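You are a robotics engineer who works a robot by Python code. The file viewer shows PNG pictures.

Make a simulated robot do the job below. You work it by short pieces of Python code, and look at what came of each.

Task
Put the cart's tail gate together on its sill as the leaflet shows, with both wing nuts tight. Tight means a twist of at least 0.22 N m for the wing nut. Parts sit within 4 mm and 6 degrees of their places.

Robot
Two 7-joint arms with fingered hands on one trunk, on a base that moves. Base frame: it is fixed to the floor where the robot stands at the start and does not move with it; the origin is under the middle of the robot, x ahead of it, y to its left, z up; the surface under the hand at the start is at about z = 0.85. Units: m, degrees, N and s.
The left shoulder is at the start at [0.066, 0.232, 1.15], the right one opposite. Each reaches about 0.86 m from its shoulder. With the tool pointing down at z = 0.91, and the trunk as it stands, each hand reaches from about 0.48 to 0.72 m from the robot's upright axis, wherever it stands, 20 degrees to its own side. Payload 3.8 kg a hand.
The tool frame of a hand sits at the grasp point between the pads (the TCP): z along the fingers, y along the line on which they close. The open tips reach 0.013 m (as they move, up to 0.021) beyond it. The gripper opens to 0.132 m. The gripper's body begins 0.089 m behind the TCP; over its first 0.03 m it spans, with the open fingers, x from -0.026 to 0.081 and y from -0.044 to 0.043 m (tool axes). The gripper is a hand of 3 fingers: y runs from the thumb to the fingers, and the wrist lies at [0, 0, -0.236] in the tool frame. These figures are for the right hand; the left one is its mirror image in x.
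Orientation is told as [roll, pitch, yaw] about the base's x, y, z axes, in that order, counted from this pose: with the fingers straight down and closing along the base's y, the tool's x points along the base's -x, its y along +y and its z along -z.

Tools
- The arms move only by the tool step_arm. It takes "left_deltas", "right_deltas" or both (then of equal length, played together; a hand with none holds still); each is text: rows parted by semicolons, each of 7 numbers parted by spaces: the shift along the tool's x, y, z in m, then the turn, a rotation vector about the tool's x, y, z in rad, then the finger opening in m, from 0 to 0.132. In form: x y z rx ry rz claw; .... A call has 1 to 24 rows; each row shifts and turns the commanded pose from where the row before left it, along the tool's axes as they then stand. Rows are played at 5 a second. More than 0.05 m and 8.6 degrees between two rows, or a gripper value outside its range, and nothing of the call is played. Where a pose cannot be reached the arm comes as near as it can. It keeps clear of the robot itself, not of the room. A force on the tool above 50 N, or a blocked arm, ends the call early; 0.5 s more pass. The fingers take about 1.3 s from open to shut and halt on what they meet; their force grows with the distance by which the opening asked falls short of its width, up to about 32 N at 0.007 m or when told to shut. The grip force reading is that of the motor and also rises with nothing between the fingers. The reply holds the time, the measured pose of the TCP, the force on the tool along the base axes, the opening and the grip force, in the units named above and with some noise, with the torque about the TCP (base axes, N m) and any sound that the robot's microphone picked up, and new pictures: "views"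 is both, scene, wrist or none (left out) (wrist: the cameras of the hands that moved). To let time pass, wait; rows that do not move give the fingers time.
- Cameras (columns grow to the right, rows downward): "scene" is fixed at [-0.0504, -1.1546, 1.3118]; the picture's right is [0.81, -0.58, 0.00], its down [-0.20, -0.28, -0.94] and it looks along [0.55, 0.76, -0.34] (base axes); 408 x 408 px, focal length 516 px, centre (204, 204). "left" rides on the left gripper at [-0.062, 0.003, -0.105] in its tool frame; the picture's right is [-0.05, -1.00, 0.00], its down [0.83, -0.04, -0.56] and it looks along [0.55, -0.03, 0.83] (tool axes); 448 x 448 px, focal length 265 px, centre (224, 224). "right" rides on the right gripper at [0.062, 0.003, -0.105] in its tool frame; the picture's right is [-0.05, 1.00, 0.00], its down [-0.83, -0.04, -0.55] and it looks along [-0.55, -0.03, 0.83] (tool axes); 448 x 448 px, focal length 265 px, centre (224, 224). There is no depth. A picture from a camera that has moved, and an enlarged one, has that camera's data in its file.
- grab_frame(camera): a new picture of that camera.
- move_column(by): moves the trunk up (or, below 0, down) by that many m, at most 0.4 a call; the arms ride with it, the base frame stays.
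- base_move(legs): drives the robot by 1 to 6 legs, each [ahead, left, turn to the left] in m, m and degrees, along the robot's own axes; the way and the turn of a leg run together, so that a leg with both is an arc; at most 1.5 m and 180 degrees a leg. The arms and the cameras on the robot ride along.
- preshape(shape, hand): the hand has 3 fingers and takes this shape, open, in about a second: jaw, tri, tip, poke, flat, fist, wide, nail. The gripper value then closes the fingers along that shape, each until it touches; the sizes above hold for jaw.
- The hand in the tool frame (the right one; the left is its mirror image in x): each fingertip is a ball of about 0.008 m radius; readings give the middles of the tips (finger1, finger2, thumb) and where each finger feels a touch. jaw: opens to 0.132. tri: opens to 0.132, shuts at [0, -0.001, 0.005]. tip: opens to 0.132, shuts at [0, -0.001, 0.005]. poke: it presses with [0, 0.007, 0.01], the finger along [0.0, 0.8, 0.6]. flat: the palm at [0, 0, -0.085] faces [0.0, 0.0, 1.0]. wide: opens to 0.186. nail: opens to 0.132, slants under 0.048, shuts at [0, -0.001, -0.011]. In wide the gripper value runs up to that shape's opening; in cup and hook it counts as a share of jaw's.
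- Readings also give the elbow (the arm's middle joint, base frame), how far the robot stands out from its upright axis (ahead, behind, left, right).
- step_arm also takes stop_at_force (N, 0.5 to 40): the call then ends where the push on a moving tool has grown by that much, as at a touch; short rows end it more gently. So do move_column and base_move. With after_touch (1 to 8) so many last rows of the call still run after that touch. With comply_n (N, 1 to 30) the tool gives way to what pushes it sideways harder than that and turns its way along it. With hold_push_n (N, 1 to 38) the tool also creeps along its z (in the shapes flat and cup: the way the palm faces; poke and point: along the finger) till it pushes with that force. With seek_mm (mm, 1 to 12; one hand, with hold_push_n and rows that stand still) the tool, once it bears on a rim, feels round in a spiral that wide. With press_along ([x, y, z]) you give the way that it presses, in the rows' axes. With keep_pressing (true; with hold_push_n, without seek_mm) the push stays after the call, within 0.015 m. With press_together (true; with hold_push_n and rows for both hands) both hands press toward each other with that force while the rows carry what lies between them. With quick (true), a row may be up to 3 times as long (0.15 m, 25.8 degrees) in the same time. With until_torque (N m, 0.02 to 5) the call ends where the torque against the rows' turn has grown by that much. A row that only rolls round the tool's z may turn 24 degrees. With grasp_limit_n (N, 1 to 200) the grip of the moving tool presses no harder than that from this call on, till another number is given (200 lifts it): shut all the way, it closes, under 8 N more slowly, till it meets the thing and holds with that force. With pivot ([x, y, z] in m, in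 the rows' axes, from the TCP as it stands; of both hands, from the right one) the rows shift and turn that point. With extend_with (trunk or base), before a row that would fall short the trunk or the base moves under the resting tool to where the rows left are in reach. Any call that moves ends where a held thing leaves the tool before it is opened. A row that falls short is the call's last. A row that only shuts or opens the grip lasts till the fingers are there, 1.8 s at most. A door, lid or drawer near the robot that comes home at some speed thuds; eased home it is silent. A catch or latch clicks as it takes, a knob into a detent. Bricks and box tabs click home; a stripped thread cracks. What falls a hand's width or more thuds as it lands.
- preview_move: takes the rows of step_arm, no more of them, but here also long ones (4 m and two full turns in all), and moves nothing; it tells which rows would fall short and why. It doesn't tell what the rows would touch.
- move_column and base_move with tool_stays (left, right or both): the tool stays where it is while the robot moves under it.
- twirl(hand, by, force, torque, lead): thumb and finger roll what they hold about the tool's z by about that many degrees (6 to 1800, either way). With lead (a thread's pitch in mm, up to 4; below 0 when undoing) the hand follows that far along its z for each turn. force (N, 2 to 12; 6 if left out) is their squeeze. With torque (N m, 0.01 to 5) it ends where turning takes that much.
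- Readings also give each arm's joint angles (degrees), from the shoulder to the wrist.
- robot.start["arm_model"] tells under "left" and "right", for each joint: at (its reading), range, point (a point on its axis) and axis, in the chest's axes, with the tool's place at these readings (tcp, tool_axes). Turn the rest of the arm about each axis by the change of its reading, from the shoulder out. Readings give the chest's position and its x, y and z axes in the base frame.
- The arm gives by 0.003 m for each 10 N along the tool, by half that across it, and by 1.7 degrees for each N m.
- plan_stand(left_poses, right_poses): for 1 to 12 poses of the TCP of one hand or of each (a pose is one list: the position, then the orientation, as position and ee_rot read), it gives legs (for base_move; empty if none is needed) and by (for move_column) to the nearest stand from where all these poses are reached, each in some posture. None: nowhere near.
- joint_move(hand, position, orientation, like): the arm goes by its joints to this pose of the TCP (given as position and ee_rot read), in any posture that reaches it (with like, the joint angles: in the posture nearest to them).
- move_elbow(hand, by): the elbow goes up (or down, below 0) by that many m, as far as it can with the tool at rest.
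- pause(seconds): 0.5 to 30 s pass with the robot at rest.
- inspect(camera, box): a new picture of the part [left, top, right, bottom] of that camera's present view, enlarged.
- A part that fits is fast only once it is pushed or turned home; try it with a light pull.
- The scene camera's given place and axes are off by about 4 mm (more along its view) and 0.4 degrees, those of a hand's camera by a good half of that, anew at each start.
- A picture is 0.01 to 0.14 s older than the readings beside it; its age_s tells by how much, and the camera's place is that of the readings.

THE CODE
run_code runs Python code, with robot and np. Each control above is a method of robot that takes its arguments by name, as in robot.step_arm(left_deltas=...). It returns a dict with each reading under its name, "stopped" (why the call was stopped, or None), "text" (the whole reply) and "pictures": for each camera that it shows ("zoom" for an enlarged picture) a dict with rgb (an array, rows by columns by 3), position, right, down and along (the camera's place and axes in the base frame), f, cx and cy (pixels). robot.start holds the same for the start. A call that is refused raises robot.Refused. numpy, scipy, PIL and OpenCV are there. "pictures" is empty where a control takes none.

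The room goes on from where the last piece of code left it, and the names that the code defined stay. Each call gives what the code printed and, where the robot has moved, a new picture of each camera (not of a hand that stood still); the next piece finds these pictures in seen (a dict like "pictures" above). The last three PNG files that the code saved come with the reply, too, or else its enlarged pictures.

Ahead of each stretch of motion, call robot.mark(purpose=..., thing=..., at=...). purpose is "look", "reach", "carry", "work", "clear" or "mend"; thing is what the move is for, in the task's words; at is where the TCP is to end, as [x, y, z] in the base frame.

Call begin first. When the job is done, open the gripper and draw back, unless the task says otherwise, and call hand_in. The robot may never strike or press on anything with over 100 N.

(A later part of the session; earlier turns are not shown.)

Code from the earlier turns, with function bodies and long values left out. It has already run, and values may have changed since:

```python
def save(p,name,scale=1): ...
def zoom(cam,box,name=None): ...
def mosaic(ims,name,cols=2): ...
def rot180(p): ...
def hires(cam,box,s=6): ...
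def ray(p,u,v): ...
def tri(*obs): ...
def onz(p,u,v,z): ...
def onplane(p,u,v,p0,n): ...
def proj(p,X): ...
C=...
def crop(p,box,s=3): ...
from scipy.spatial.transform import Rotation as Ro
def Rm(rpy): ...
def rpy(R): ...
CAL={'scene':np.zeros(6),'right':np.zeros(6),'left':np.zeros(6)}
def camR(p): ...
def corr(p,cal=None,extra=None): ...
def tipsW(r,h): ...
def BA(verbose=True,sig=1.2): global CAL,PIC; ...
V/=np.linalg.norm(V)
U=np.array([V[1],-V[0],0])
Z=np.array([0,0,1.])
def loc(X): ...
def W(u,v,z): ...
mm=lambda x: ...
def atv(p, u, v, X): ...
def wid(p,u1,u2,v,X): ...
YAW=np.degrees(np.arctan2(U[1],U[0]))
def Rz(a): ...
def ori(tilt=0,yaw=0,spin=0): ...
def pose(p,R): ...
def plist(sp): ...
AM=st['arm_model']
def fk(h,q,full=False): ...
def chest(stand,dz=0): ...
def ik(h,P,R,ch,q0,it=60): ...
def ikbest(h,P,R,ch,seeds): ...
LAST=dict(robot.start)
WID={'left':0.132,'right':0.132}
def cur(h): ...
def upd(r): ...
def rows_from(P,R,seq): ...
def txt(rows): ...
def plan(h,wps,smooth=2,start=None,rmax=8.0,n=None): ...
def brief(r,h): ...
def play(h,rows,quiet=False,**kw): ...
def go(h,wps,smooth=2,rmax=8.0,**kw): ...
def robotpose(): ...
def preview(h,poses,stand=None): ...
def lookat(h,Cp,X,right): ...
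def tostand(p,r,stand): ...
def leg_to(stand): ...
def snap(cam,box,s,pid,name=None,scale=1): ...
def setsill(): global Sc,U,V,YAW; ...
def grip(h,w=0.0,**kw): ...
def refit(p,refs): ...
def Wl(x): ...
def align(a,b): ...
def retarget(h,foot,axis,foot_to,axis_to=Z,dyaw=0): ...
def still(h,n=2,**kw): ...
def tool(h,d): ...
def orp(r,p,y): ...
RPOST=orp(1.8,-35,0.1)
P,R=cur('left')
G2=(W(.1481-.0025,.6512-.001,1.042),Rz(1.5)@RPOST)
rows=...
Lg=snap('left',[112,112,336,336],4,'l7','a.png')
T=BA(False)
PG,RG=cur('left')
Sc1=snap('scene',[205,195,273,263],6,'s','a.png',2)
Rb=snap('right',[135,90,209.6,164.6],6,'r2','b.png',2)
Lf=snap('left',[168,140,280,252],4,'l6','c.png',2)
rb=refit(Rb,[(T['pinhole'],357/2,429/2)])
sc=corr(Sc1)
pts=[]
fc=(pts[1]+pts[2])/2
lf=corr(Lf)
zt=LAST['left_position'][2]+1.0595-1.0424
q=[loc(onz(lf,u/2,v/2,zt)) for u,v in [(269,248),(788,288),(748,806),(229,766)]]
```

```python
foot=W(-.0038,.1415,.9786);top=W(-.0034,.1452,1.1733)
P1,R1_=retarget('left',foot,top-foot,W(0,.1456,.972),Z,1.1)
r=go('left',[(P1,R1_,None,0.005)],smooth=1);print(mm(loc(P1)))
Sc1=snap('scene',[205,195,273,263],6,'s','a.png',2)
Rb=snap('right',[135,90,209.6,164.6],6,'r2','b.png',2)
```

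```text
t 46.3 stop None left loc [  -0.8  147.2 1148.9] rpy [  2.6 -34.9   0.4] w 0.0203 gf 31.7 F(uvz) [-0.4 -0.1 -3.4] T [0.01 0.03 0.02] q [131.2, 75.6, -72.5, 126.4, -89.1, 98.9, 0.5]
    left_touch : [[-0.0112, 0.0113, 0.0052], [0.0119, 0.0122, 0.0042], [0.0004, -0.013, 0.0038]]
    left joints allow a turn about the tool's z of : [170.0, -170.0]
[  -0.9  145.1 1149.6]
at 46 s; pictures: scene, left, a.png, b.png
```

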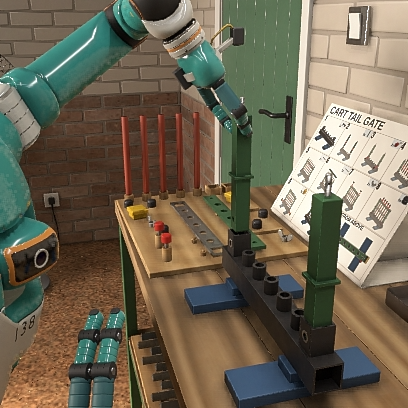

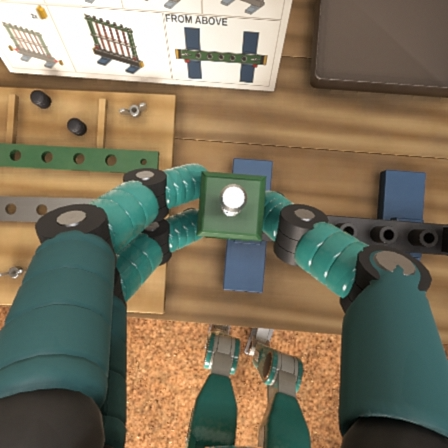

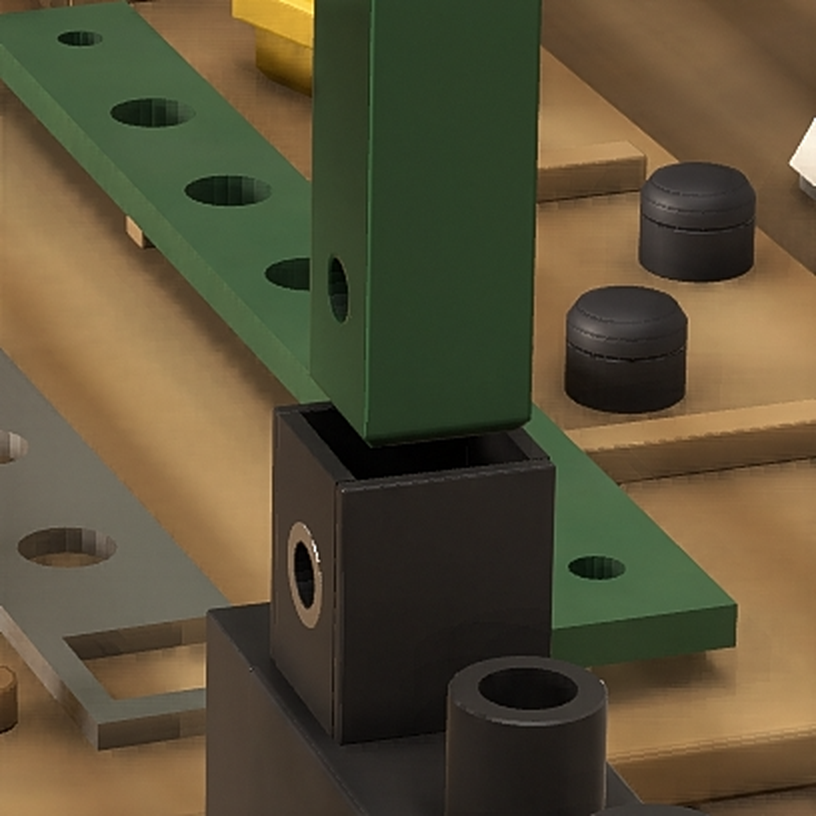

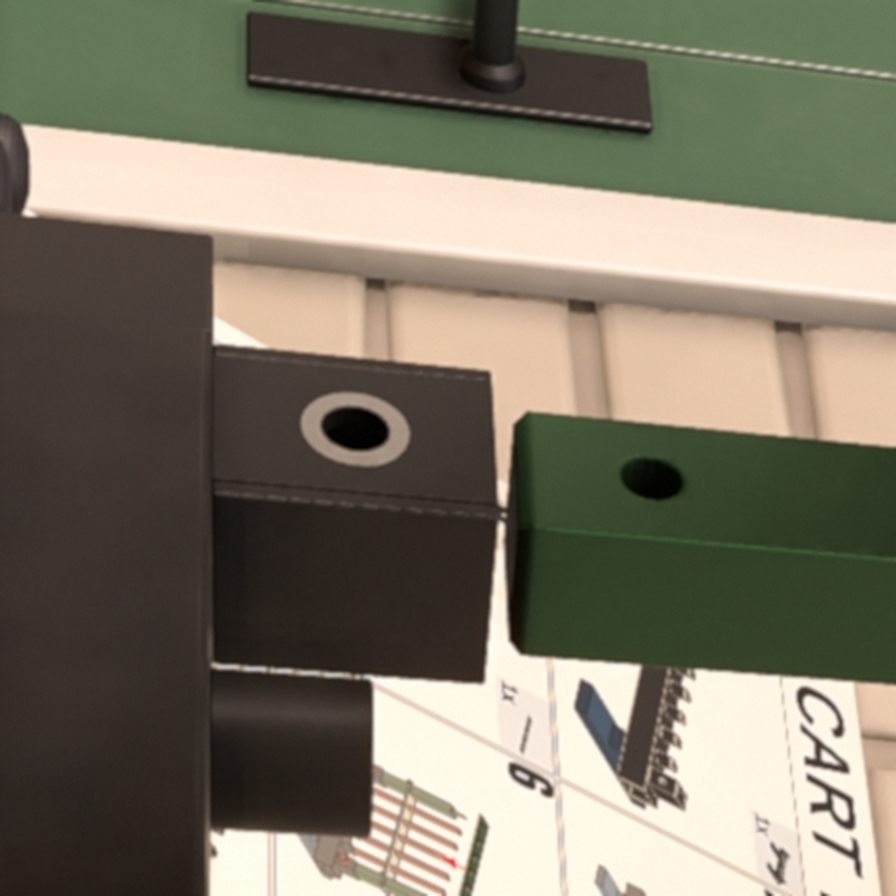

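```python
rb=refit(Rb,[(T['pinhole'],355.5/2,428.5/2)]);sc=corr(Sc1)
pts=[]
for a,b in [((365,437),(536,528)),((311,378),(527,412)),((532,421),(523,653)),((338,288),(652,478))]:
    x,e=tri((sc,a[0]/2,a[1]/2),(rb,b[0]/2,b[1]/2));print(mm(loc(x)),e);pts.append(loc(x))
fc=(pts[1]+pts[2])/2;print('foot centre',mm(fc))
d=(0-fc[0])*U+(.1456-fc[1])*V;print(mm(d))
if np.linalg.norm(d)<0.004:
    P,R=cur('left');P2=P+d
    r=go('left',[(P2,None,None,0.001),(P2-[0,0,.008],None,None,0.003),(P2-[0,0,.0435],None,None,0.005)],smooth=0.5,stop_at_force=8)
    if cur('left')[0][2]<1.109:
        robot.mark(purpose='work',thing='second post',at=[float(x) for x in W(-.001,.1456,1.104)])
        r=still('left',5,hold_push_n=14,press_along=tool('left',-Z))
    Rb=snap('right',[135,90,209.6,164.6],6,'r2','b.png',2)
```

```text
[-11.4 133.1 971.3] [np.float64(0.1), np.float64(0.1)]
[-11.5 157.8 970.8] [np.float64(0.1), np.float64(0.1)]
[ 13.7 133.8 970.9] [np.float64(0.3), np.float64(0.3)]
[-11.3 146.3 989. ] [np.float64(0.1), np.float64(0.1)]
foot centre [  1.1 145.8 970.9]
[-1.1  0.2  0. ]
t 49.2 stop None left loc [   0.1  145.4 1106.5] rpy [  2.7 -35.    0.3] w 0.0203 gf 31.4 F(uvz) [ 0.2 -0.3 -2.4] T [ 0.   -0.01 -0.01] q [126.5, 75.5, -74.1, 131.2, -94.0, 96.1, 4.7]
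    left_touch : [[-0.0114, 0.0105, 0.0055], [0.0125, 0.012, 0.005], [-0.0002, -0.0129, 0.0039]]
    left joints allow a turn about the tool's z of : [170.0, -160.0]
t 50.5 stop None left loc [  -1.3  144.2 1104.9] rpy [  2.6 -35.5   0.6] w 0.0209 gf 32.0 F(uvz) [-0.1  0.8 10.6] T [ 0.04  0.01 -0.02] q [126.1, 75.5, -74.0, 131.6, -94.8, 96.1, 5.2]
    left_mean force : [0.33, 0.89, 9.55]
    left_touch : [[-0.0108, 0.0121, 0.0049], [0.0117, 0.012, 0.0045], [0.0, -0.0126, 0.0037]]
    right_mean force : [-0.04, -0.14, -0.19]
    left joints allow a turn about the tool's z of : [170.0, -160.0]
at 51 s; pictures: scene, left, b.png
```

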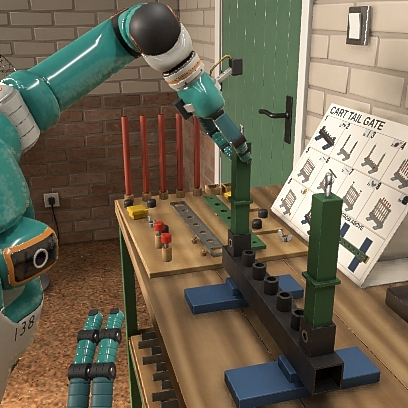

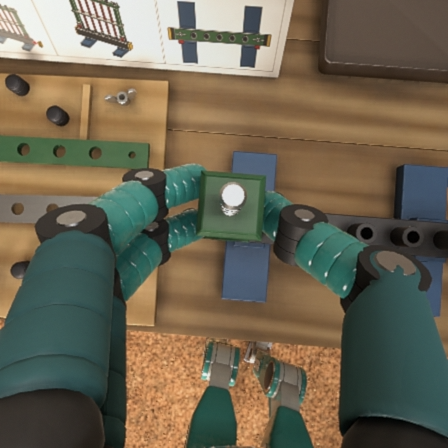

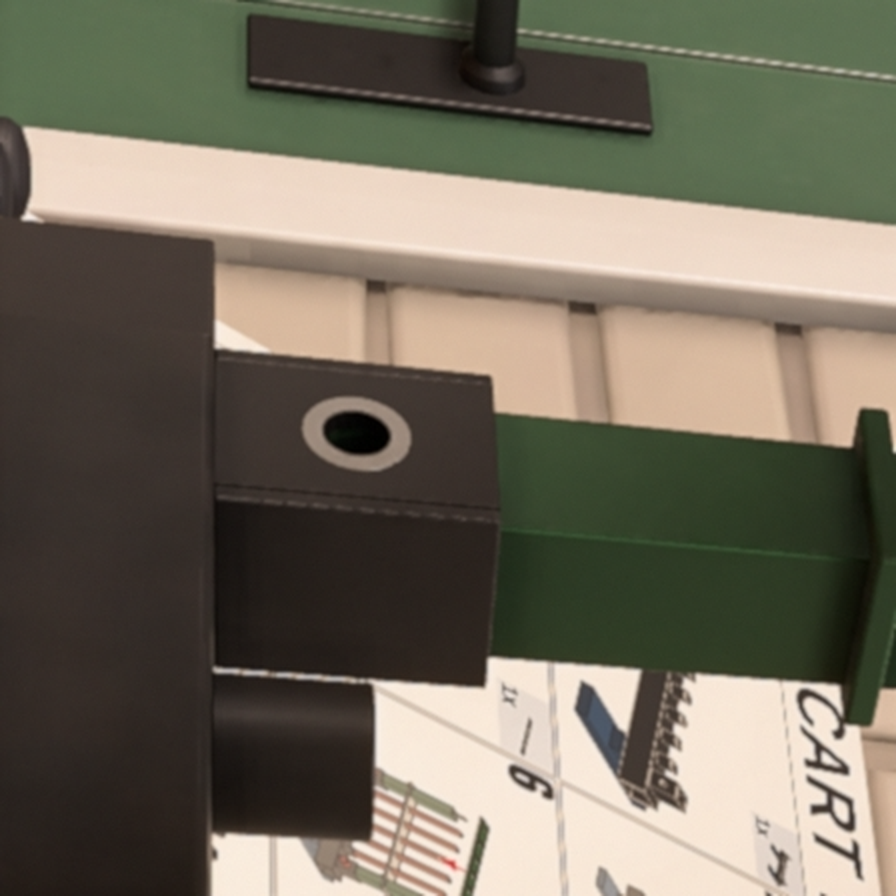

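```python
print(mm(loc(T['pin1'])),mm(loc(T['pin2'])))
p1,p2=T['pin1'],T['pin2']
def pinposes(sp):
    return [(W(-.10,.25,1.1),ori(10,0,sp)),(p1,ori(0,0,sp)),(p1+[0,0,.06],ori(0,0,sp)),(W(-.10,.1,1.0),ori(45,0,sp)),(W(-.085,-.1456,.9456),ori(90,0,sp)),(W(-.03,-.1456,.9456),ori(90,0,sp)),(W(-.09,-.1456,.96),ori(90,0,sp)),(W(-.11,.1,1.0),ori(45,0,sp)),(p2+[0,0,.06],ori(0,0,sp)),(p2,ori(0,0,sp)),(p2+[0,0,.06],ori(0,0,sp)),(W(-.085,.1456,.9456),ori(90,0,sp)),(W(-.03,.1456,.9456),ori(90,0,sp))]
for stand in [(-.60,.046,-11),(-.66,.046,-11),(-.62,-.04,-11),(-.66,-.04,-11),(-.66,-.1,-11)]:
    print(stand);r=preview('left',pinposes(0),stand)
    q=LAST['left_joint angles']
    for P,R in [pinposes(0)[i] for i in (1,3,4,9,11)]:
        q,e,m,el=ik('left',P,R,chest(stand),q);print('   ',np.round(q),round(e,4),round(m))
```

```text
[-103.1  278.6  916.1] [-105.   342.4  916.2]
(-0.6, 0.046, -11)
left hand would fall short: row 12, 13 (row 12: joint 3, 4 at its end (1 is at the shoulder); short by 0.11 m and 49.0 degrees; another posture of the arm reaches the last pose; with extend_with the robot looks for a place from which the rows are in reach)
left fingertips at the last pose, as now bent (base frame): [[0.574, -0.539, 0.951], [0.574, -0.538, 0.927], [0.56, -0.571, 0.939]]
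    [ 99.  90. -80. 115. -81.  80. -33.] 0.0 29
    [ 125.   65.  -94.  139. -122.   89.   25.] 0.0 5
    [ 135.   -8. -129.   89. -131.  100.   62.] 0.0 15
    [ 98.  99. -82. 113. -80.  78. -43.] 0.0 31
    [ 131.   16. -146.  137. -150.  114.   96.] 0.1051 1
(-0.66, 0.046, -11)
left hand would fall short: row 12, 13 (row 12: joint 3, 5 at its end (1 is at the shoulder); short by 0.059 m and 28.0 degrees; another posture of the arm reaches the last pose; with extend_with the robot looks for a place from which the rows are in reach)
left fingertips at the last pose, as now bent (base frame): [[0.63, -0.56, 0.951], [0.631, -0.559, 0.927], [0.616, -0.592, 0.939]]
    [102.  83. -83. 100. -80.  81. -41.] 0.0 34
    [ 120.   66.  -91.  128. -124.   83.   15.] 0.0 16
    [ 130.   -3. -130.   82. -139.   95.   56.] 0.0 17
    [101.  91. -85.  98. -79.  79. -50.] 0.0 36
    [ 127.   31. -146.  128. -163.  111.   78.] 0.0284 1
(-0.62, -0.04, -11)
left hand would fall short: row 12, 13 (row 12: joint 3, 4 at its end (1 is at the shoulder); short by 0.084 m and 38.0 degrees; another posture of the arm reaches the last pose; with extend_with the robot looks for a place from which the rows are in reach)
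left fingertips at the last pose, as now bent (base frame): [[0.623, -0.466, 0.951], [0.623, -0.465, 0.927], [0.609, -0.498, 0.939]]
    [ 92.  98. -76. 107. -80.  79. -49.] 0.0 36
    [ 106.   84.  -78.  143. -126.   85.    9.] 0.0 1
    [ 137.   -0. -136.  105. -134.  101.   74.] 0.0 11
    [  96.  128.  -82.   79. -163.  -92.   64.] 0.817 1
    [ 126.   35. -146.  141. -163.  114.   88.] 0.1471 1
(-0.66, -0.04, -11)
left hand would fall short: row 12, 13 (row 12: joint 5 at its end (1 is at the shoulder); short by 0.071 m and 33.0 degrees; another posture of the arm reaches the last pose; with extend_with the robot looks for a place from which the rows are in reach)
left fingertips at the last pose, as now bent (base frame): [[0.661, -0.48, 0.951], [0.661, -0.479, 0.927], [0.646, -0.512, 0.939]]
    [ 96.  92. -80.  97. -79.  80. -53.] 0.0 35
    [ 106.   83.  -79.  135. -127.   81.    4.] 0.0 9
    [ 133.    5. -136.  101. -140.   98.   69.] 0.0 11
    [ 146.  116. -120.   58. -163. -105.   70.] 0.932 1
    [ 127.   41. -146.  135. -163.  112.   82.] 0.108 1
(-0.66, -0.1, -11)
left hand would fall short: row 12, 13 (row 12: joint 5 at its end (1 is at the shoulder); short by 0.072 m and 33.0 degrees; another posture of the arm reaches the last pose; with extend_with the robot looks for a place from which the rows are in reach)
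left fingertips at the last pose, as now bent (base frame): [[0.682, -0.424, 0.951], [0.682, -0.423, 0.927], [0.667, -0.456, 0.939]]
    [ 92.  97. -78.  92. -78.  80. -63.] 0.0 35
    [  90.   94.  -64.  137. -126.   75.   -5.] 0.0 7
    [ 134.   10. -141.  111. -143.  101.   76.] 0.0 6
    [  88.  124.  -78.   69. -163.  -87.   58.] 0.7903 1
    [ 126.   54. -146.  138. -163.  109.   77.] 0.146 1
at 51 s; pictures: scene
```

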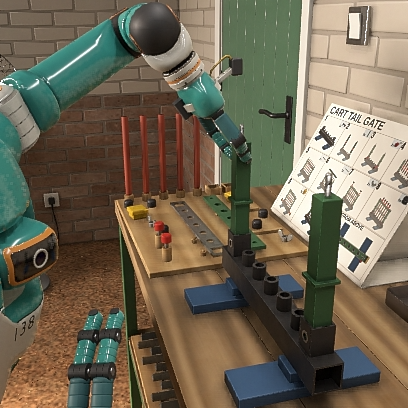

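```python
def nullscan(h,P,R,ch,q0,step=4,n=120):
    c,CR=ch;Pc=CR.T@(P-c);Rc=CR.T@R;rg=np.array(AM[h]['range']);out=[]
    def solve(q):
        for k in range(15):
            p,r,ax,pt=fk(h,q,True);e=np.concatenate([Pc-p,0.3*Ro.from_matrix(Rc@r.T).as_rotvec()]);J=np.vstack([np.cross(ax,p-pt).T,0.3*ax.T])
            dq=np.linalg.pinv(J)@e;q=q+np.degrees(dq*min(1,0.4/(np.abs(dq).max()+1e-9)))
            if np.linalg.norm(e)<1e-5: break
        return q,J,pt
    q,J,pt=solve(np.array(q0,float));prev=None
    for i in range(n):
        nv=np.linalg.svd(J)[2][-1]
        if prev is not None and nv@prev<0: nv=-nv
        prev=nv;q,J,pt=solve(q+nv*step*2)
        qq=(q+180)%360-180;out.append((qq,np.min(np.minimum(qq-rg[:,0],rg[:,1]-qq)),loc(c+CR@pt[3])))
    return out
stand=(-.66,0.0,-11)
for nm,(P,R) in [('pick2',(p2,ori(0))),('L',(W(-.085,.1456,.9456),ori(90))),('R',(W(-.085,-.1456,.9456),ori(90)))]:
    print(nm)
    for q,m,el in nullscan('left',P,R,chest(stand),[96,80,-80,100,-90,80,0])[::4]:
        if m>-5: print('  ',np.round(q),round(m),np.round(el,2))
```

```text
pick2
   [ 88.  94. -72.  96. -80.  82. -56.] 33 [-0.37  0.48  1.19]
   [ 70.  91. -47.  95. -85.  89. -56.] 26 [-0.37  0.49  1.15]
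   [ 56.  82. -24.  94. -94. 100. -56.] 15 [-0.36  0.48  1.1 ]
   [  50.   69.   -5.   94. -108.  115.  -59.] 0 [-0.35  0.46  1.04]
   [  95.    4.   80.   96.  108.  114. -153.] 1 [-0.26  0.11  1.04]
   [ 110.    4.   98.   96.   94.   97. -156.] 16 [-0.25  0.08  1.12]
   [ 124.    9.  117.   95.   81.   81. -155.] 17 [-0.26  0.09  1.2 ]
   [ 136.   18.  133.   95.   65.   65. -150.] 14 [-0.27  0.12  1.27]
   [ 145.   29.  147.   94.   47.   52. -140.] 0 [-0.28  0.17  1.32]
   [ 133.   91. -129.   95.  -69.   68.  -61.] 18 [-0.36  0.46  1.26]
   [ 115.   94. -105.   96.  -74.   74.  -58.] 41 [-0.37  0.47  1.23]
   [ 95.  95. -81.  96. -78.  80. -57.] 35 [-0.37  0.48  1.2 ]
   [ 77.  92. -56.  95. -83.  86. -56.] 29 [-0.37  0.48  1.17]
   [ 60.  86. -32.  94. -90.  95. -55.] 20 [-0.37  0.49  1.12]
   [  51.   74.  -11.   94. -102.  109.  -57.] 6 [-0.36  0.47  1.06]
L
   [  90.   67. -108.  133.  155.  104.   31.] 9 [-0.28  0.39  1.11]
   [ 107.   61. -128.  132.  163.  109.   46.] 1 [-0.25  0.34  1.16]
   [ 16. -16.   7. 131. 167.  33. -96.] -3 [-0.59  0.14  0.81]
   [ 15.  -3.  -1. 131. 153.  37. -72.] 11 [-0.57  0.21  0.8 ]
   [ 17.  13. -10. 131. 143.  47. -50.] 13 [-0.54  0.29  0.8 ]
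   [ 21.  31. -20. 131. 139.  59. -31.] 13 [-0.49  0.37  0.84]
   [ 30.  48. -34. 132. 139.  73. -14.] 12 [-0.43  0.42  0.9 ]
   [ 44.  61. -52. 132. 142.  84.   0.] 12 [-0.37  0.44  0.96]
   [ 61.  67. -73. 133. 146.  93.  12.] 11 [-0.33  0.43  1.03]
   [ 79.  69. -95. 133. 151. 100.  24.] 11 [-0.29  0.41  1.08]
   [  97.   65. -116.  133.  158.  106.   37.] 6 [-0.26  0.37  1.13]
   [ 112.   57. -135.  132.  167.  111.   52.] -3 [-0.24  0.32  1.18]
R
   [ 114.   14. -113.   93. -165.  108.   42.] -1 [-0.26  0.08  1.13]
   [ 126.    6. -127.   93. -147.  101.   57.] 14 [-0.29  0.03  1.19]
   [ 138.   -5. -140.   92. -130.   90.   70.] 7 [-0.34 -0.02  1.22]
   [ 35. -27. -21.  91.  93.  45. -34.] -4 [-0.53  0.05  0.85]
   [ 44. -12. -33.  92. 108.  63. -30.] 11 [-0.46  0.1   0.84]
   [ 55.   2. -47.  92. 121.  80. -22.] 25 [-0.39  0.13  0.86]
   [ 68.  11. -62.  93. 136.  94. -11.] 21 [-0.32  0.15  0.91]
   [ 82.  17. -77.  93. 152. 104.   3.] 11 [-0.27  0.15  0.98]
   [ 122.    9. -122.   93. -153.  105.   51.] 10 [-0.27  0.05  1.17]
   [ 134.   -1. -136.   92. -136.   95.   66.] 11 [-0.32 -0.    1.21]
   [ 144.  -14. -149.   92. -121.   80.   77.] -2 [-0.39 -0.05  1.22]
at 51 s; pictures: none, as the robot has not moved
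```

```python
import io,contextlib
def pv(h,poses,stand=None):
    with contextlib.redirect_stdout(io.StringIO()): r=preview(h,poses,stand)
    return r['text'].split('\n')[0][:170]
for stand in [(-.66,.12,-11),(-.70,.12,-11),(-.70,.16,-25),(-.72,.10,-25),(-.76,.16,-30),(-.74,.12,-18),(-.62,.3,-11)]:
    ms=[]
    for P,R in [(W(-.085,.1456,.9456),ori(90)),(W(-.03,.1456,.9456),ori(90)),(W(-.085,-.1456,.9456),ori(90)),(W(-.03,-.1456,.9456),ori(90))]:
        o=[x for x in nullscan('left',P,R,chest(stand),[120,30,-120,100,-140,100,50],n=90) if x[0][4]<0 and x[0][5]>0 and x[0][2]<0]
        ms.append(round(max([x[1] for x in o]+[-99])))
    print(stand,ms,pv('left',pinposes(0),stand))
```

```text
(-0.66, 0.12, -11) [6, 3, 13, 14] every row is in reach
(-0.7, 0.12, -11) [4, 1, 13, 11] every row is in reach
(-0.7, 0.16, -25) [3, 2, 21, 19] every row is in reach
(-0.72, 0.1, -25) [-3, -4, 19, 17] left hand would fall short: row 12, 13 (row 12: joint 3, 5 at its end (1 is at the shoulder); short by 0.047 m and 22.0 degrees; another posture of the arm reaches the la
(-0.76, 0.16, -30) [1, -1, 19, 17] every row is in reach
(-0.74, 0.12, -18) [0, -1, 18, 16] every row is in reach
(-0.62, 0.3, -11) [14, 17, -12, -9] left hand would fall short: row 5, 6, 7, 8 (row 5: joint 2 at its end (1 is at the shoulder); short by 0.094 m and 17.0 degrees; another posture of the arm reaches the la
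at 51 s; pictures: scene
```

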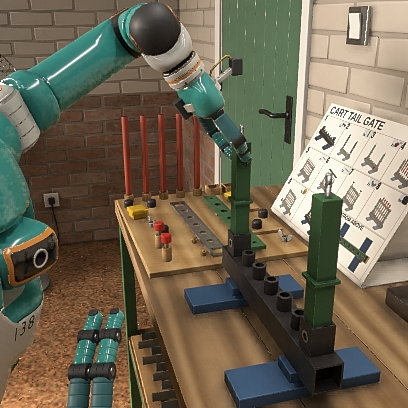

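```python
STB=(-.66,.16,-14);print(pv('left',pinposes(0),STB))
robot.mark(purpose='clear',thing='second post',at=[float(x) for x in W(-.18,.23,1.105)])
r=upd(robot.preshape(shape='tri',hand='left'));WID['left']=0.132;brief(r,'left');print(r['left_fingertips'])
r=upd(robot.base_move(legs=[leg_to(STB)]));brief(r,'left');print(r['robot x, y, heading'],loc(robotpose()[0]))
robot.mark(purpose='reach',thing='first pin',at=[float(x) for x in p1])
r=go('left',[(p1+[0,0,.085],ori(0),0.05,0.04),(p1+[0,0,.05],ori(0),0.04,0.025)]);print(r['left_fingertips'])
Lh=snap('left',[112,56,336,280],4,'l8','a.png')
Sf=snap('scene',[130,170,198,238],6,'s','b.png',2)
```

```text
every row is in reach
t 51.4 stop None left loc [  -1.5  144.4 1099. ] rpy [  2.8 -34.9   0.4] w 0.1307 gf 0.0 F(uvz) [-0.3  0.8 -0.1] T [ 0.04 -0.01  0.  ] q [125.7, 75.4, -74.4, 131.9, -95.0, 95.7, 5.5]
[[-0.0121, 0.0651, 0.008], [0.0118, 0.0659, 0.0078], [-0.0005, -0.071, 0.0063]]
t 53.4 stop None left loc [-173.7  234.  1098.6] rpy [  2.8 -35.   -2.7] w 0.1316 gf 0.1 F(uvz) [ 0.5 -0.   0.4] T [-0.02  0.    0.01] q [125.6, 75.4, -74.4, 131.9, -95.0, 95.7, 5.5]
[-0.133, -0.2747, -34.7] [-0.6623  0.1632  0.    ]
t 55.5 stop None left loc [-101.7  278.   965.4] rpy [-0.2  0.2 -0. ] w 0.0412 gf 0.0 F(uvz) [0.7 0.6 0.3] T [-0.01 -0.01  0.  ] q [108.3, 73.3, -80.7, 98.1, -77.7, 86.9, -27.3]
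    left joints allow a turn about the tool's z of : [140.0, -200.0]
[[-0.0118, 0.0254, 0.0046], [0.0117, 0.0263, 0.0052], [0.0002, -0.0303, 0.0043]]
at 55 s; pictures: scene, right, left, a.png, b.png
```

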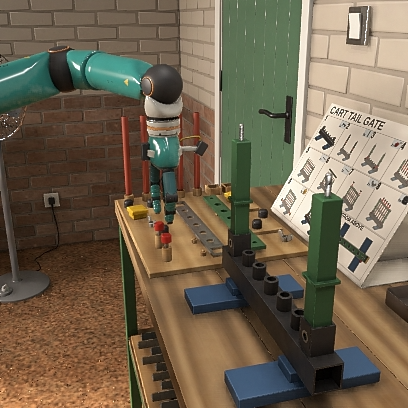

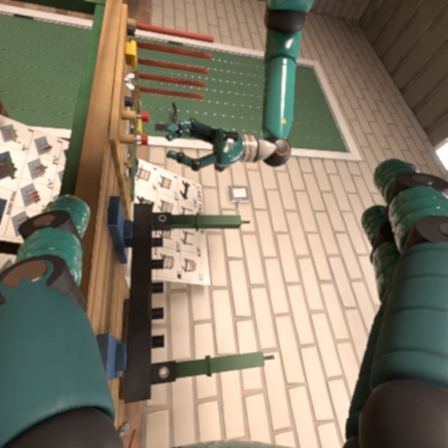

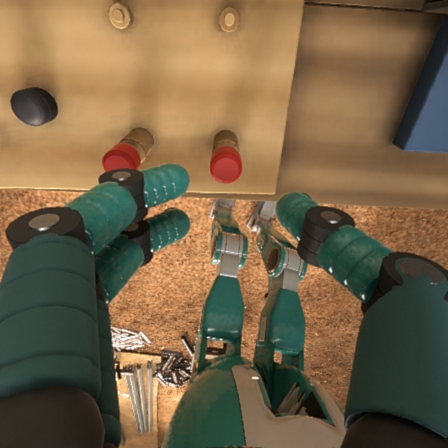

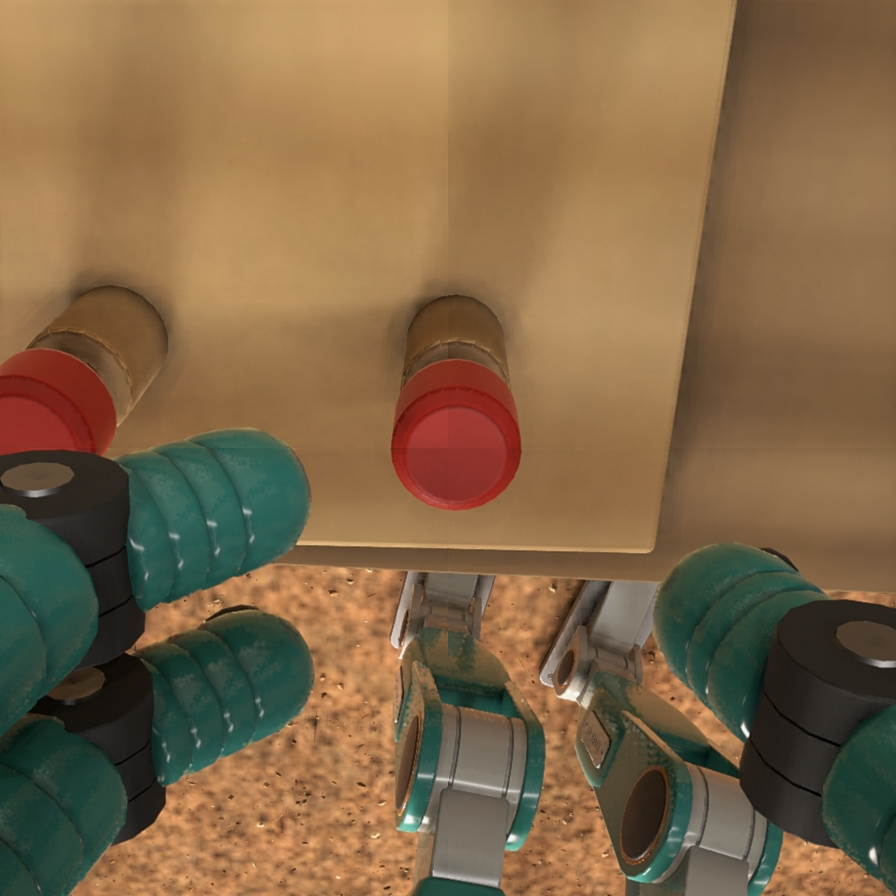

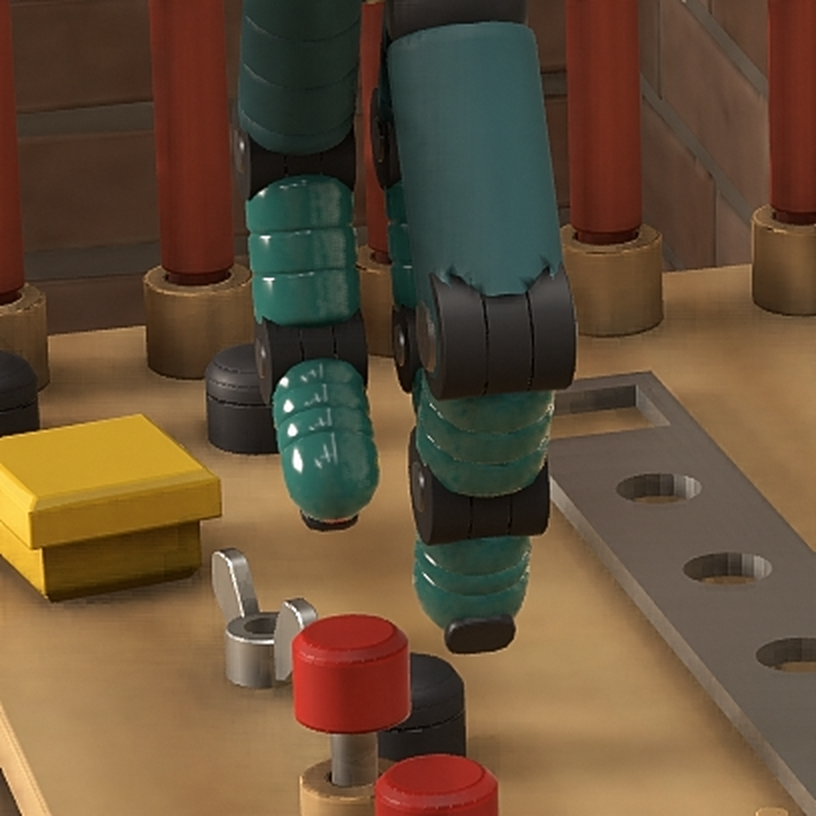

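```python
print(proj(corr(Lh),T['pin1']),mm(loc(onz(corr(Lh),457,453,.9162))))
C['pin1'].append((Lh,457,453));T=BA(False);print(CAL,mm(loc(T['pin1'])),mm(loc(T['pin2'])));p1,p2=T['pin1'],T['pin2']
GP=p1+[0,0,-.0008]+.0005*V
r=go('left',[(GP+[0,0,.015],ori(0),0.036,0.02),(GP,None,0.034,0.01)],smooth=1.5)
Li=snap('left',[168,140,280,252],4,'l9','a.png',2)
```

```text
[462.1214 455.3371] [-102.7  279.4  916.2]
{'scene': array([ 0.0002,  0.    , -0.0004,  0.0032,  0.0031,  0.0052]), 'right': array([-0.0001, -0.0015,  0.0022,  0.0014, -0.0004, -0.0003]), 'left': array([-0.0012, -0.0014,  0.003 , -0.0062, -0.0043, -0.0027])} [-102.9  279.   915.9] [-104.8  342.6  916. ]
t 56.8 stop None left loc [-104.2  277.4  917.3] rpy [ 0.1 -0.1 -0.3] w 0.034 gf 0.1 F(uvz) [-0.6 -0.4  0.1] T [0.02 0.04 0.  ] q [103.5, 72.3, -82.1, 99.8, -81.9, 81.9, -26.1]
    left joints allow a turn about the tool's z of : [140.0, -200.0]
at 57 s; pictures: scene, left, a.png
```

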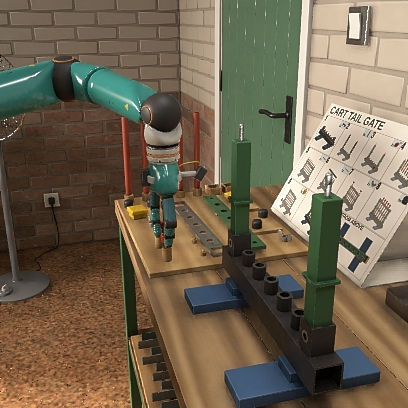

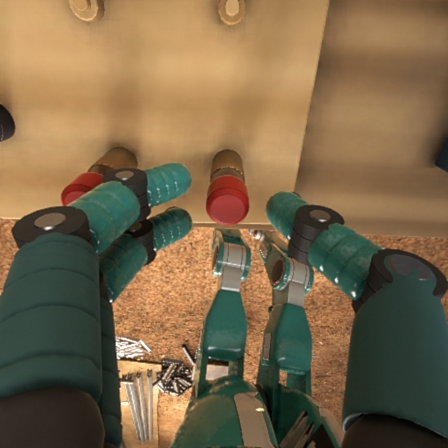

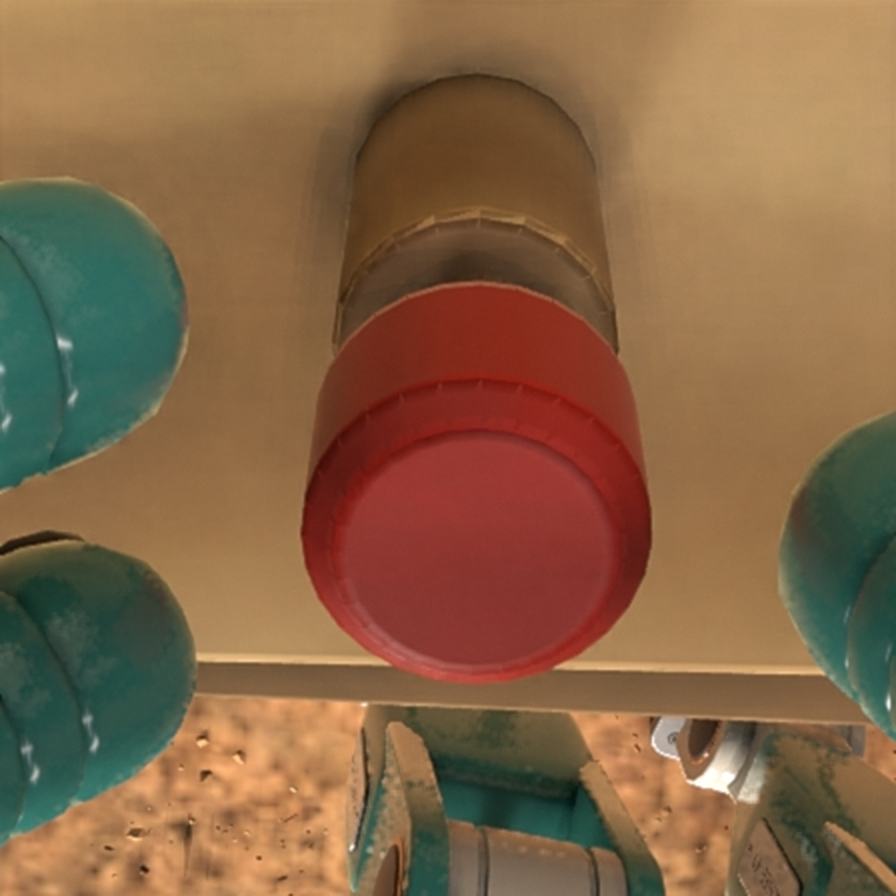

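```python
print(mm(loc(onz(corr(Li),479/2,551/2,.916))))
C['pin1'].append((Li,479/2,551/2))
P,R=cur('left');d=R.T@(GP-P)
r=play('left',[list(d)+[0,0,0,0.028],[0,0,0,0,0,0,0.0]]);print(r['left_fingertips'])
PG,RG=cur('left')
Li=snap('left',[168,140,280,252],4,'l10','a.png',2)
```

```text
[-102.6  278.5  916. ]
t 58.6 stop None left loc [-104.3  279.   914.9] rpy [ 0.1 -0.1 -0.3] w 0.0106 gf 22.5 F(uvz) [-0.3 -1.9  0.2] T [-0.    0.01  0.03] q [103.2, 72.5, -82.2, 99.8, -82.1, 81.6, -26.4]
    left_touch : [[-0.0073, 0.0087, 0.0043], [0.0064, 0.0072, 0.0048], [-0.0011, -0.0091, 0.0042]]
    left joints allow a turn about the tool's z of : [140.0, -200.0]
[[-0.0117, 0.0111, 0.0052], [0.0115, 0.0096, 0.0051], [-0.0001, -0.0155, 0.0035]]
at 59 s; pictures: scene, left, a.png
```

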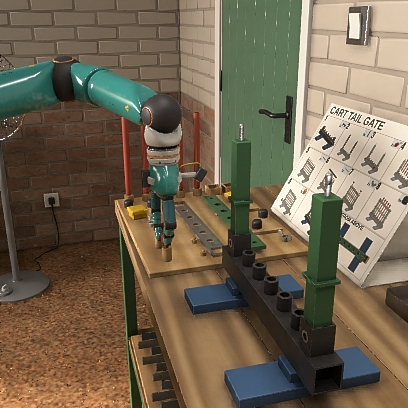

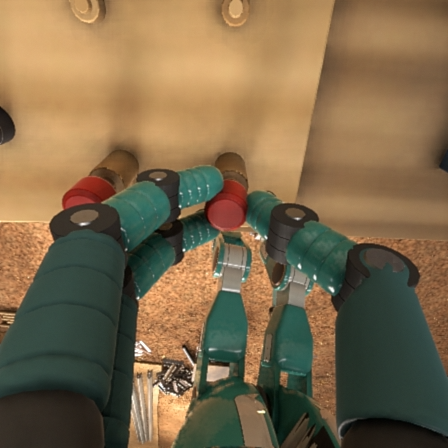

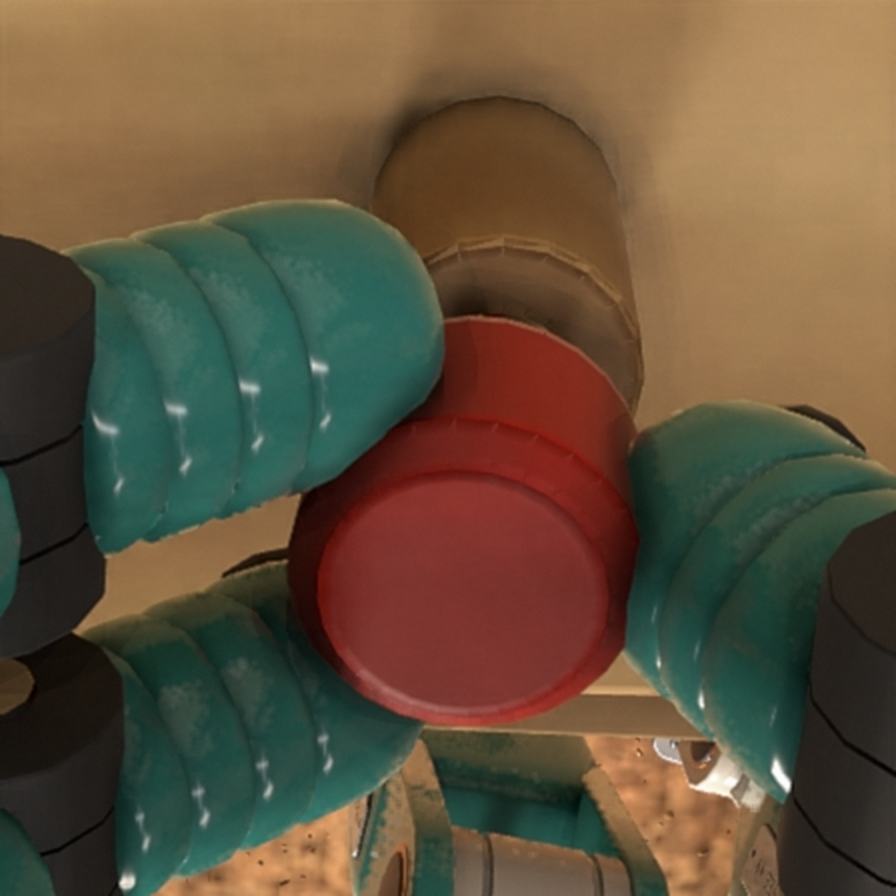

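```python
robot.mark(purpose='carry',thing='first pin',at=[float(x) for x in W(-.030,.1456,.9456)])
rows,seq=plan('left',[(PG+[0,0,.03],RG,None,0.012),(PG+[0,0,.055],RG,None,0.02),(W(-.105,.19,.975),ori(55),None,0.03),(W(-.095,.1456,.9456),ori(90),None,0.03),(W(-.080,.1456,.9456),ori(90),None,0.012)])
t=robot.preview_move(left_deltas=txt(rows[:24]))['text'];print(len(rows),t)
if 'every row' in t:
    r=play('left',rows)
    Sc1=snap('scene',[190,205,258,273],6,'s','a.png',2)
    Lf=snap('left',[168,110,280,222],4,'l11','c.png',2)
    Rb=snap('right',[125,180,199.6,254.6],6,'r3','b.png',2)
```

```text
19 every row is in reach
left fingertips at the last pose, as now bent (base frame): [[0.417, -0.485, 0.957], [0.417, -0.486, 0.933], [0.407, -0.509, 0.945]]
t 62.9 stop None left loc [-78.6 148.2 943.6] rpy [-97.4 -89.9  97.4] w 0.0107 gf 32.1 F(uvz) [-0.1  0.2 -0.1] T [0.01 0.01 0.03] q [118.5, 29.0, -130.9, 116.1, -162.9, 112.1, 61.2]
    left_touch : [[-0.0074, 0.0077, 0.0045], [0.0083, 0.0082, 0.0042], [-0.0009, -0.0088, 0.0033]]
    left joints allow a turn about the tool's z of : [250.0, -110.0]
at 63 s; pictures: scene, left, a.png, c.png, b.png
```

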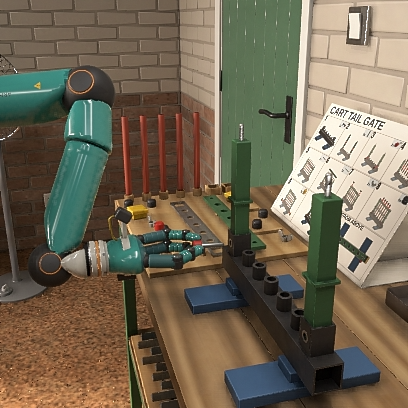

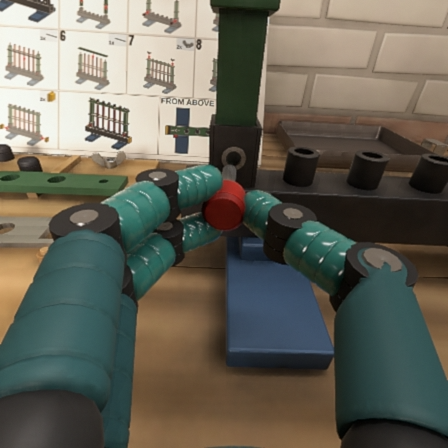

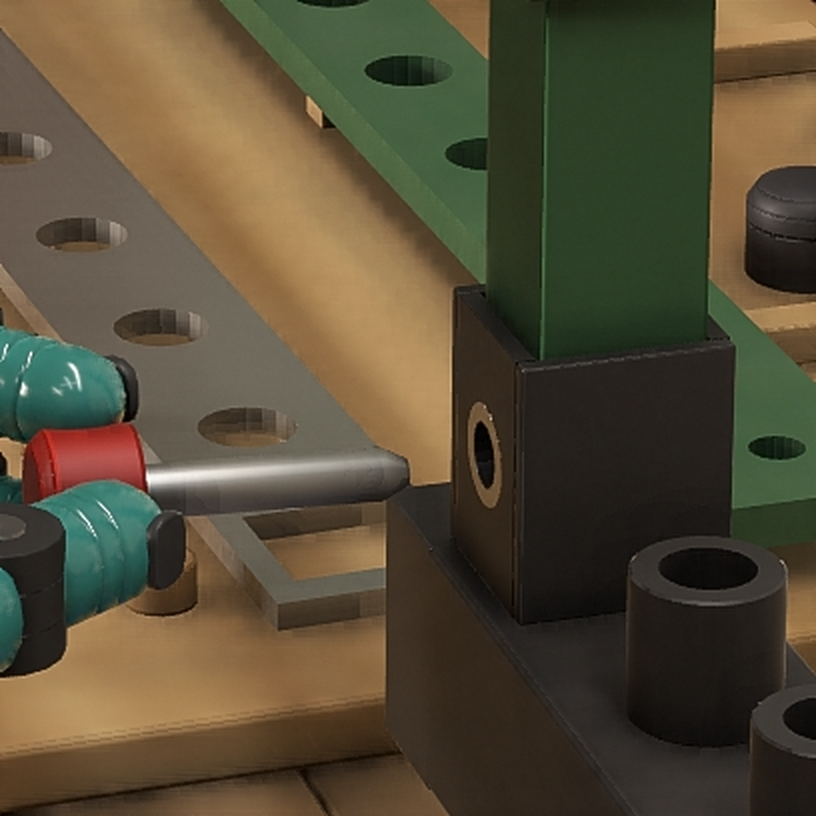

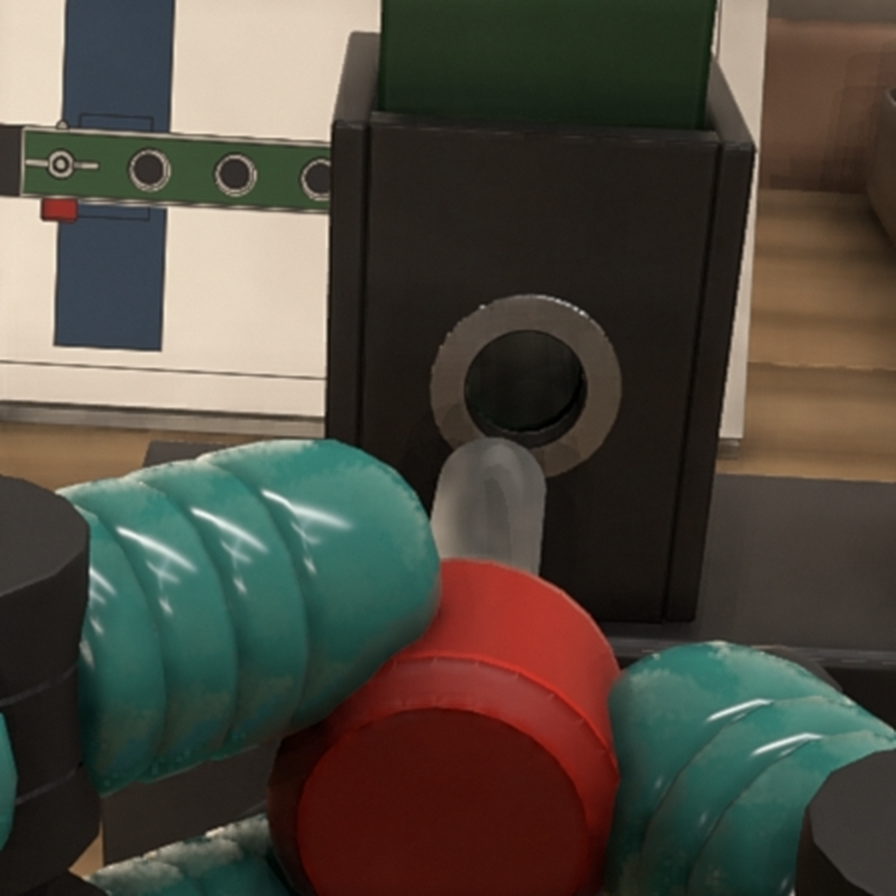

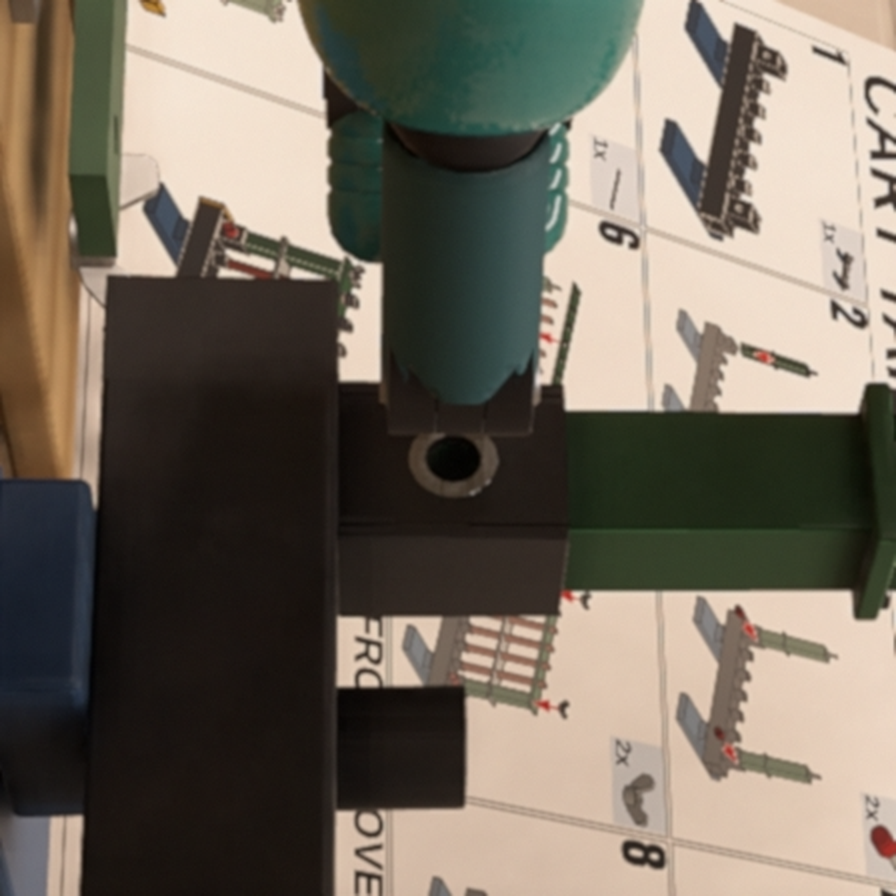

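```python
def lplane(p,a,b):
    o,d1=ray(p,*a);_,d2=ray(p,*b);n=np.cross(d1,d2);return o,n/np.linalg.norm(n)
def line2(pa,a1,a2,pb,b1,b2):
    o1,n1=lplane(pa,a1,a2);o2,n2=lplane(pb,b1,b2);d=np.cross(n1,n2);d/=np.linalg.norm(d)
    x1=onplane(pa,*a1,o2,n2);x2=onplane(pa,*a2,o2,n2);return x1,x2
h2=lambda *a: tuple(np.array(a)/2)
lf=refit(Lf,[(T['pinhole'],*h2(526,386))]);sc=refit(Sc1,[(T['pinhole'],*h2(485,454))]);print(lf['shift'],sc['shift'])
x1,x2=line2(sc,h2(148,489),h2(384,474.5),lf,h2(441,818),h2(492.5,487))
print(mm(loc(x1)),mm(loc(x2)),np.degrees(Rz(-YAW)@(x2-x1)/np.linalg.norm(x2-x1)))
print(tri((sc,*h2(384,474.5)),(lf,*h2(492.5,487))));print(mm(loc(tri((sc,*h2(384,474.5)),(lf,*h2(492.5,487)))[0])))
print(mm(loc(T['pinhole'])), mm(loc(onplane(lf,*h2(441,818),cur('left')[0]-0.001*U,U))))
print('hole dia',wid(lf,466/2,586/2,386/2,T['pinhole']))
```

```text
[ 3.5018 -7.9118] [-0.2588  0.2827]
[-65.1 150.3 944.1] [-30.3 148.  943. ] [57.1468 -3.7507 -1.7272]
(array([ 0.4541, -0.5091,  0.943 ]), [np.float64(0.0), np.float64(0.0)])
[-30.3 148.  943. ]
[-15.9 145.4 945.6] [-79.6 151.3 944.3]
hole dia 0.009575342920687303
at 63 s; pictures: none, as the robot has not moved
```

```python
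HL=W(-.0159,.1455,.9456)
P1,R1_=retarget('left',x2,x2-x1,HL-.0075*U,U,0)
rows,seq=plan('left',[(P1,R1_,None,0.005),(P1+.045*U,None,None,0.01)],smooth=1)
print(robot.preview_move(left_deltas=txt(rows))['text'])
ch=(np.array(LAST['chest position']),np.array(LAST['chest axes']).T)
for P in (P1,P1+.045*U):
    o=[x for x in nullscan('left',P,R1_,ch,LAST['left_joint angles'],step=1,n=20)+nullscan('left',P,R1_,ch,LAST['left_joint angles'],step=-1,n=20)]
    b=max(o,key=lambda a:a[1]);print(np.round(b[0]),b[1])
```

```text
every row is in reach
left fingertips at the last pose, as now bent (base frame): [[0.463, -0.508, 0.958], [0.463, -0.508, 0.934], [0.455, -0.53, 0.946]]
[ 125.   18. -139.  111. -148.  108.   73.] 7.025474895754826
[ 122.   24. -137.  104. -155.  103.   66.] 8.871366812822146
at 63 s; pictures: scene
```

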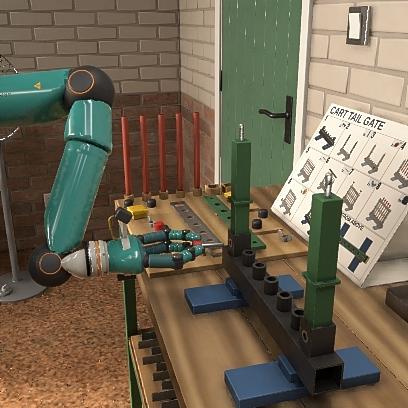

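```python
r=go('left',[(P1,R1_,None,0.005)],smooth=1);print(mm(loc(P1)))
Sc1=snap('scene',[190,205,258,273],6,'s','a.png',2)
Lf=snap('left',[168,110,280,222],4,'l11','c.png',2)
```

```text
t 63.9 stop None left loc [-71.2 141.3 945.6] rpy [-173.9  -88.4  177.5] w 0.0107 gf 32.3 F(uvz) [ 0.4  1.  -0.3] T [0.   0.02 0.01] q [121.3, 24.0, -132.9, 111.5, -155.1, 111.6, 64.9]
    left_touch : [[-0.0071, 0.008, 0.0035], [0.0075, 0.0079, 0.0042], [-0.0008, -0.0083, 0.0036]]
    left joints allow a turn about the tool's z of : [250.0, -110.0]
[-71.6 142.6 944.7]
at 64 s; pictures: scene, left, a.png, c.png
```

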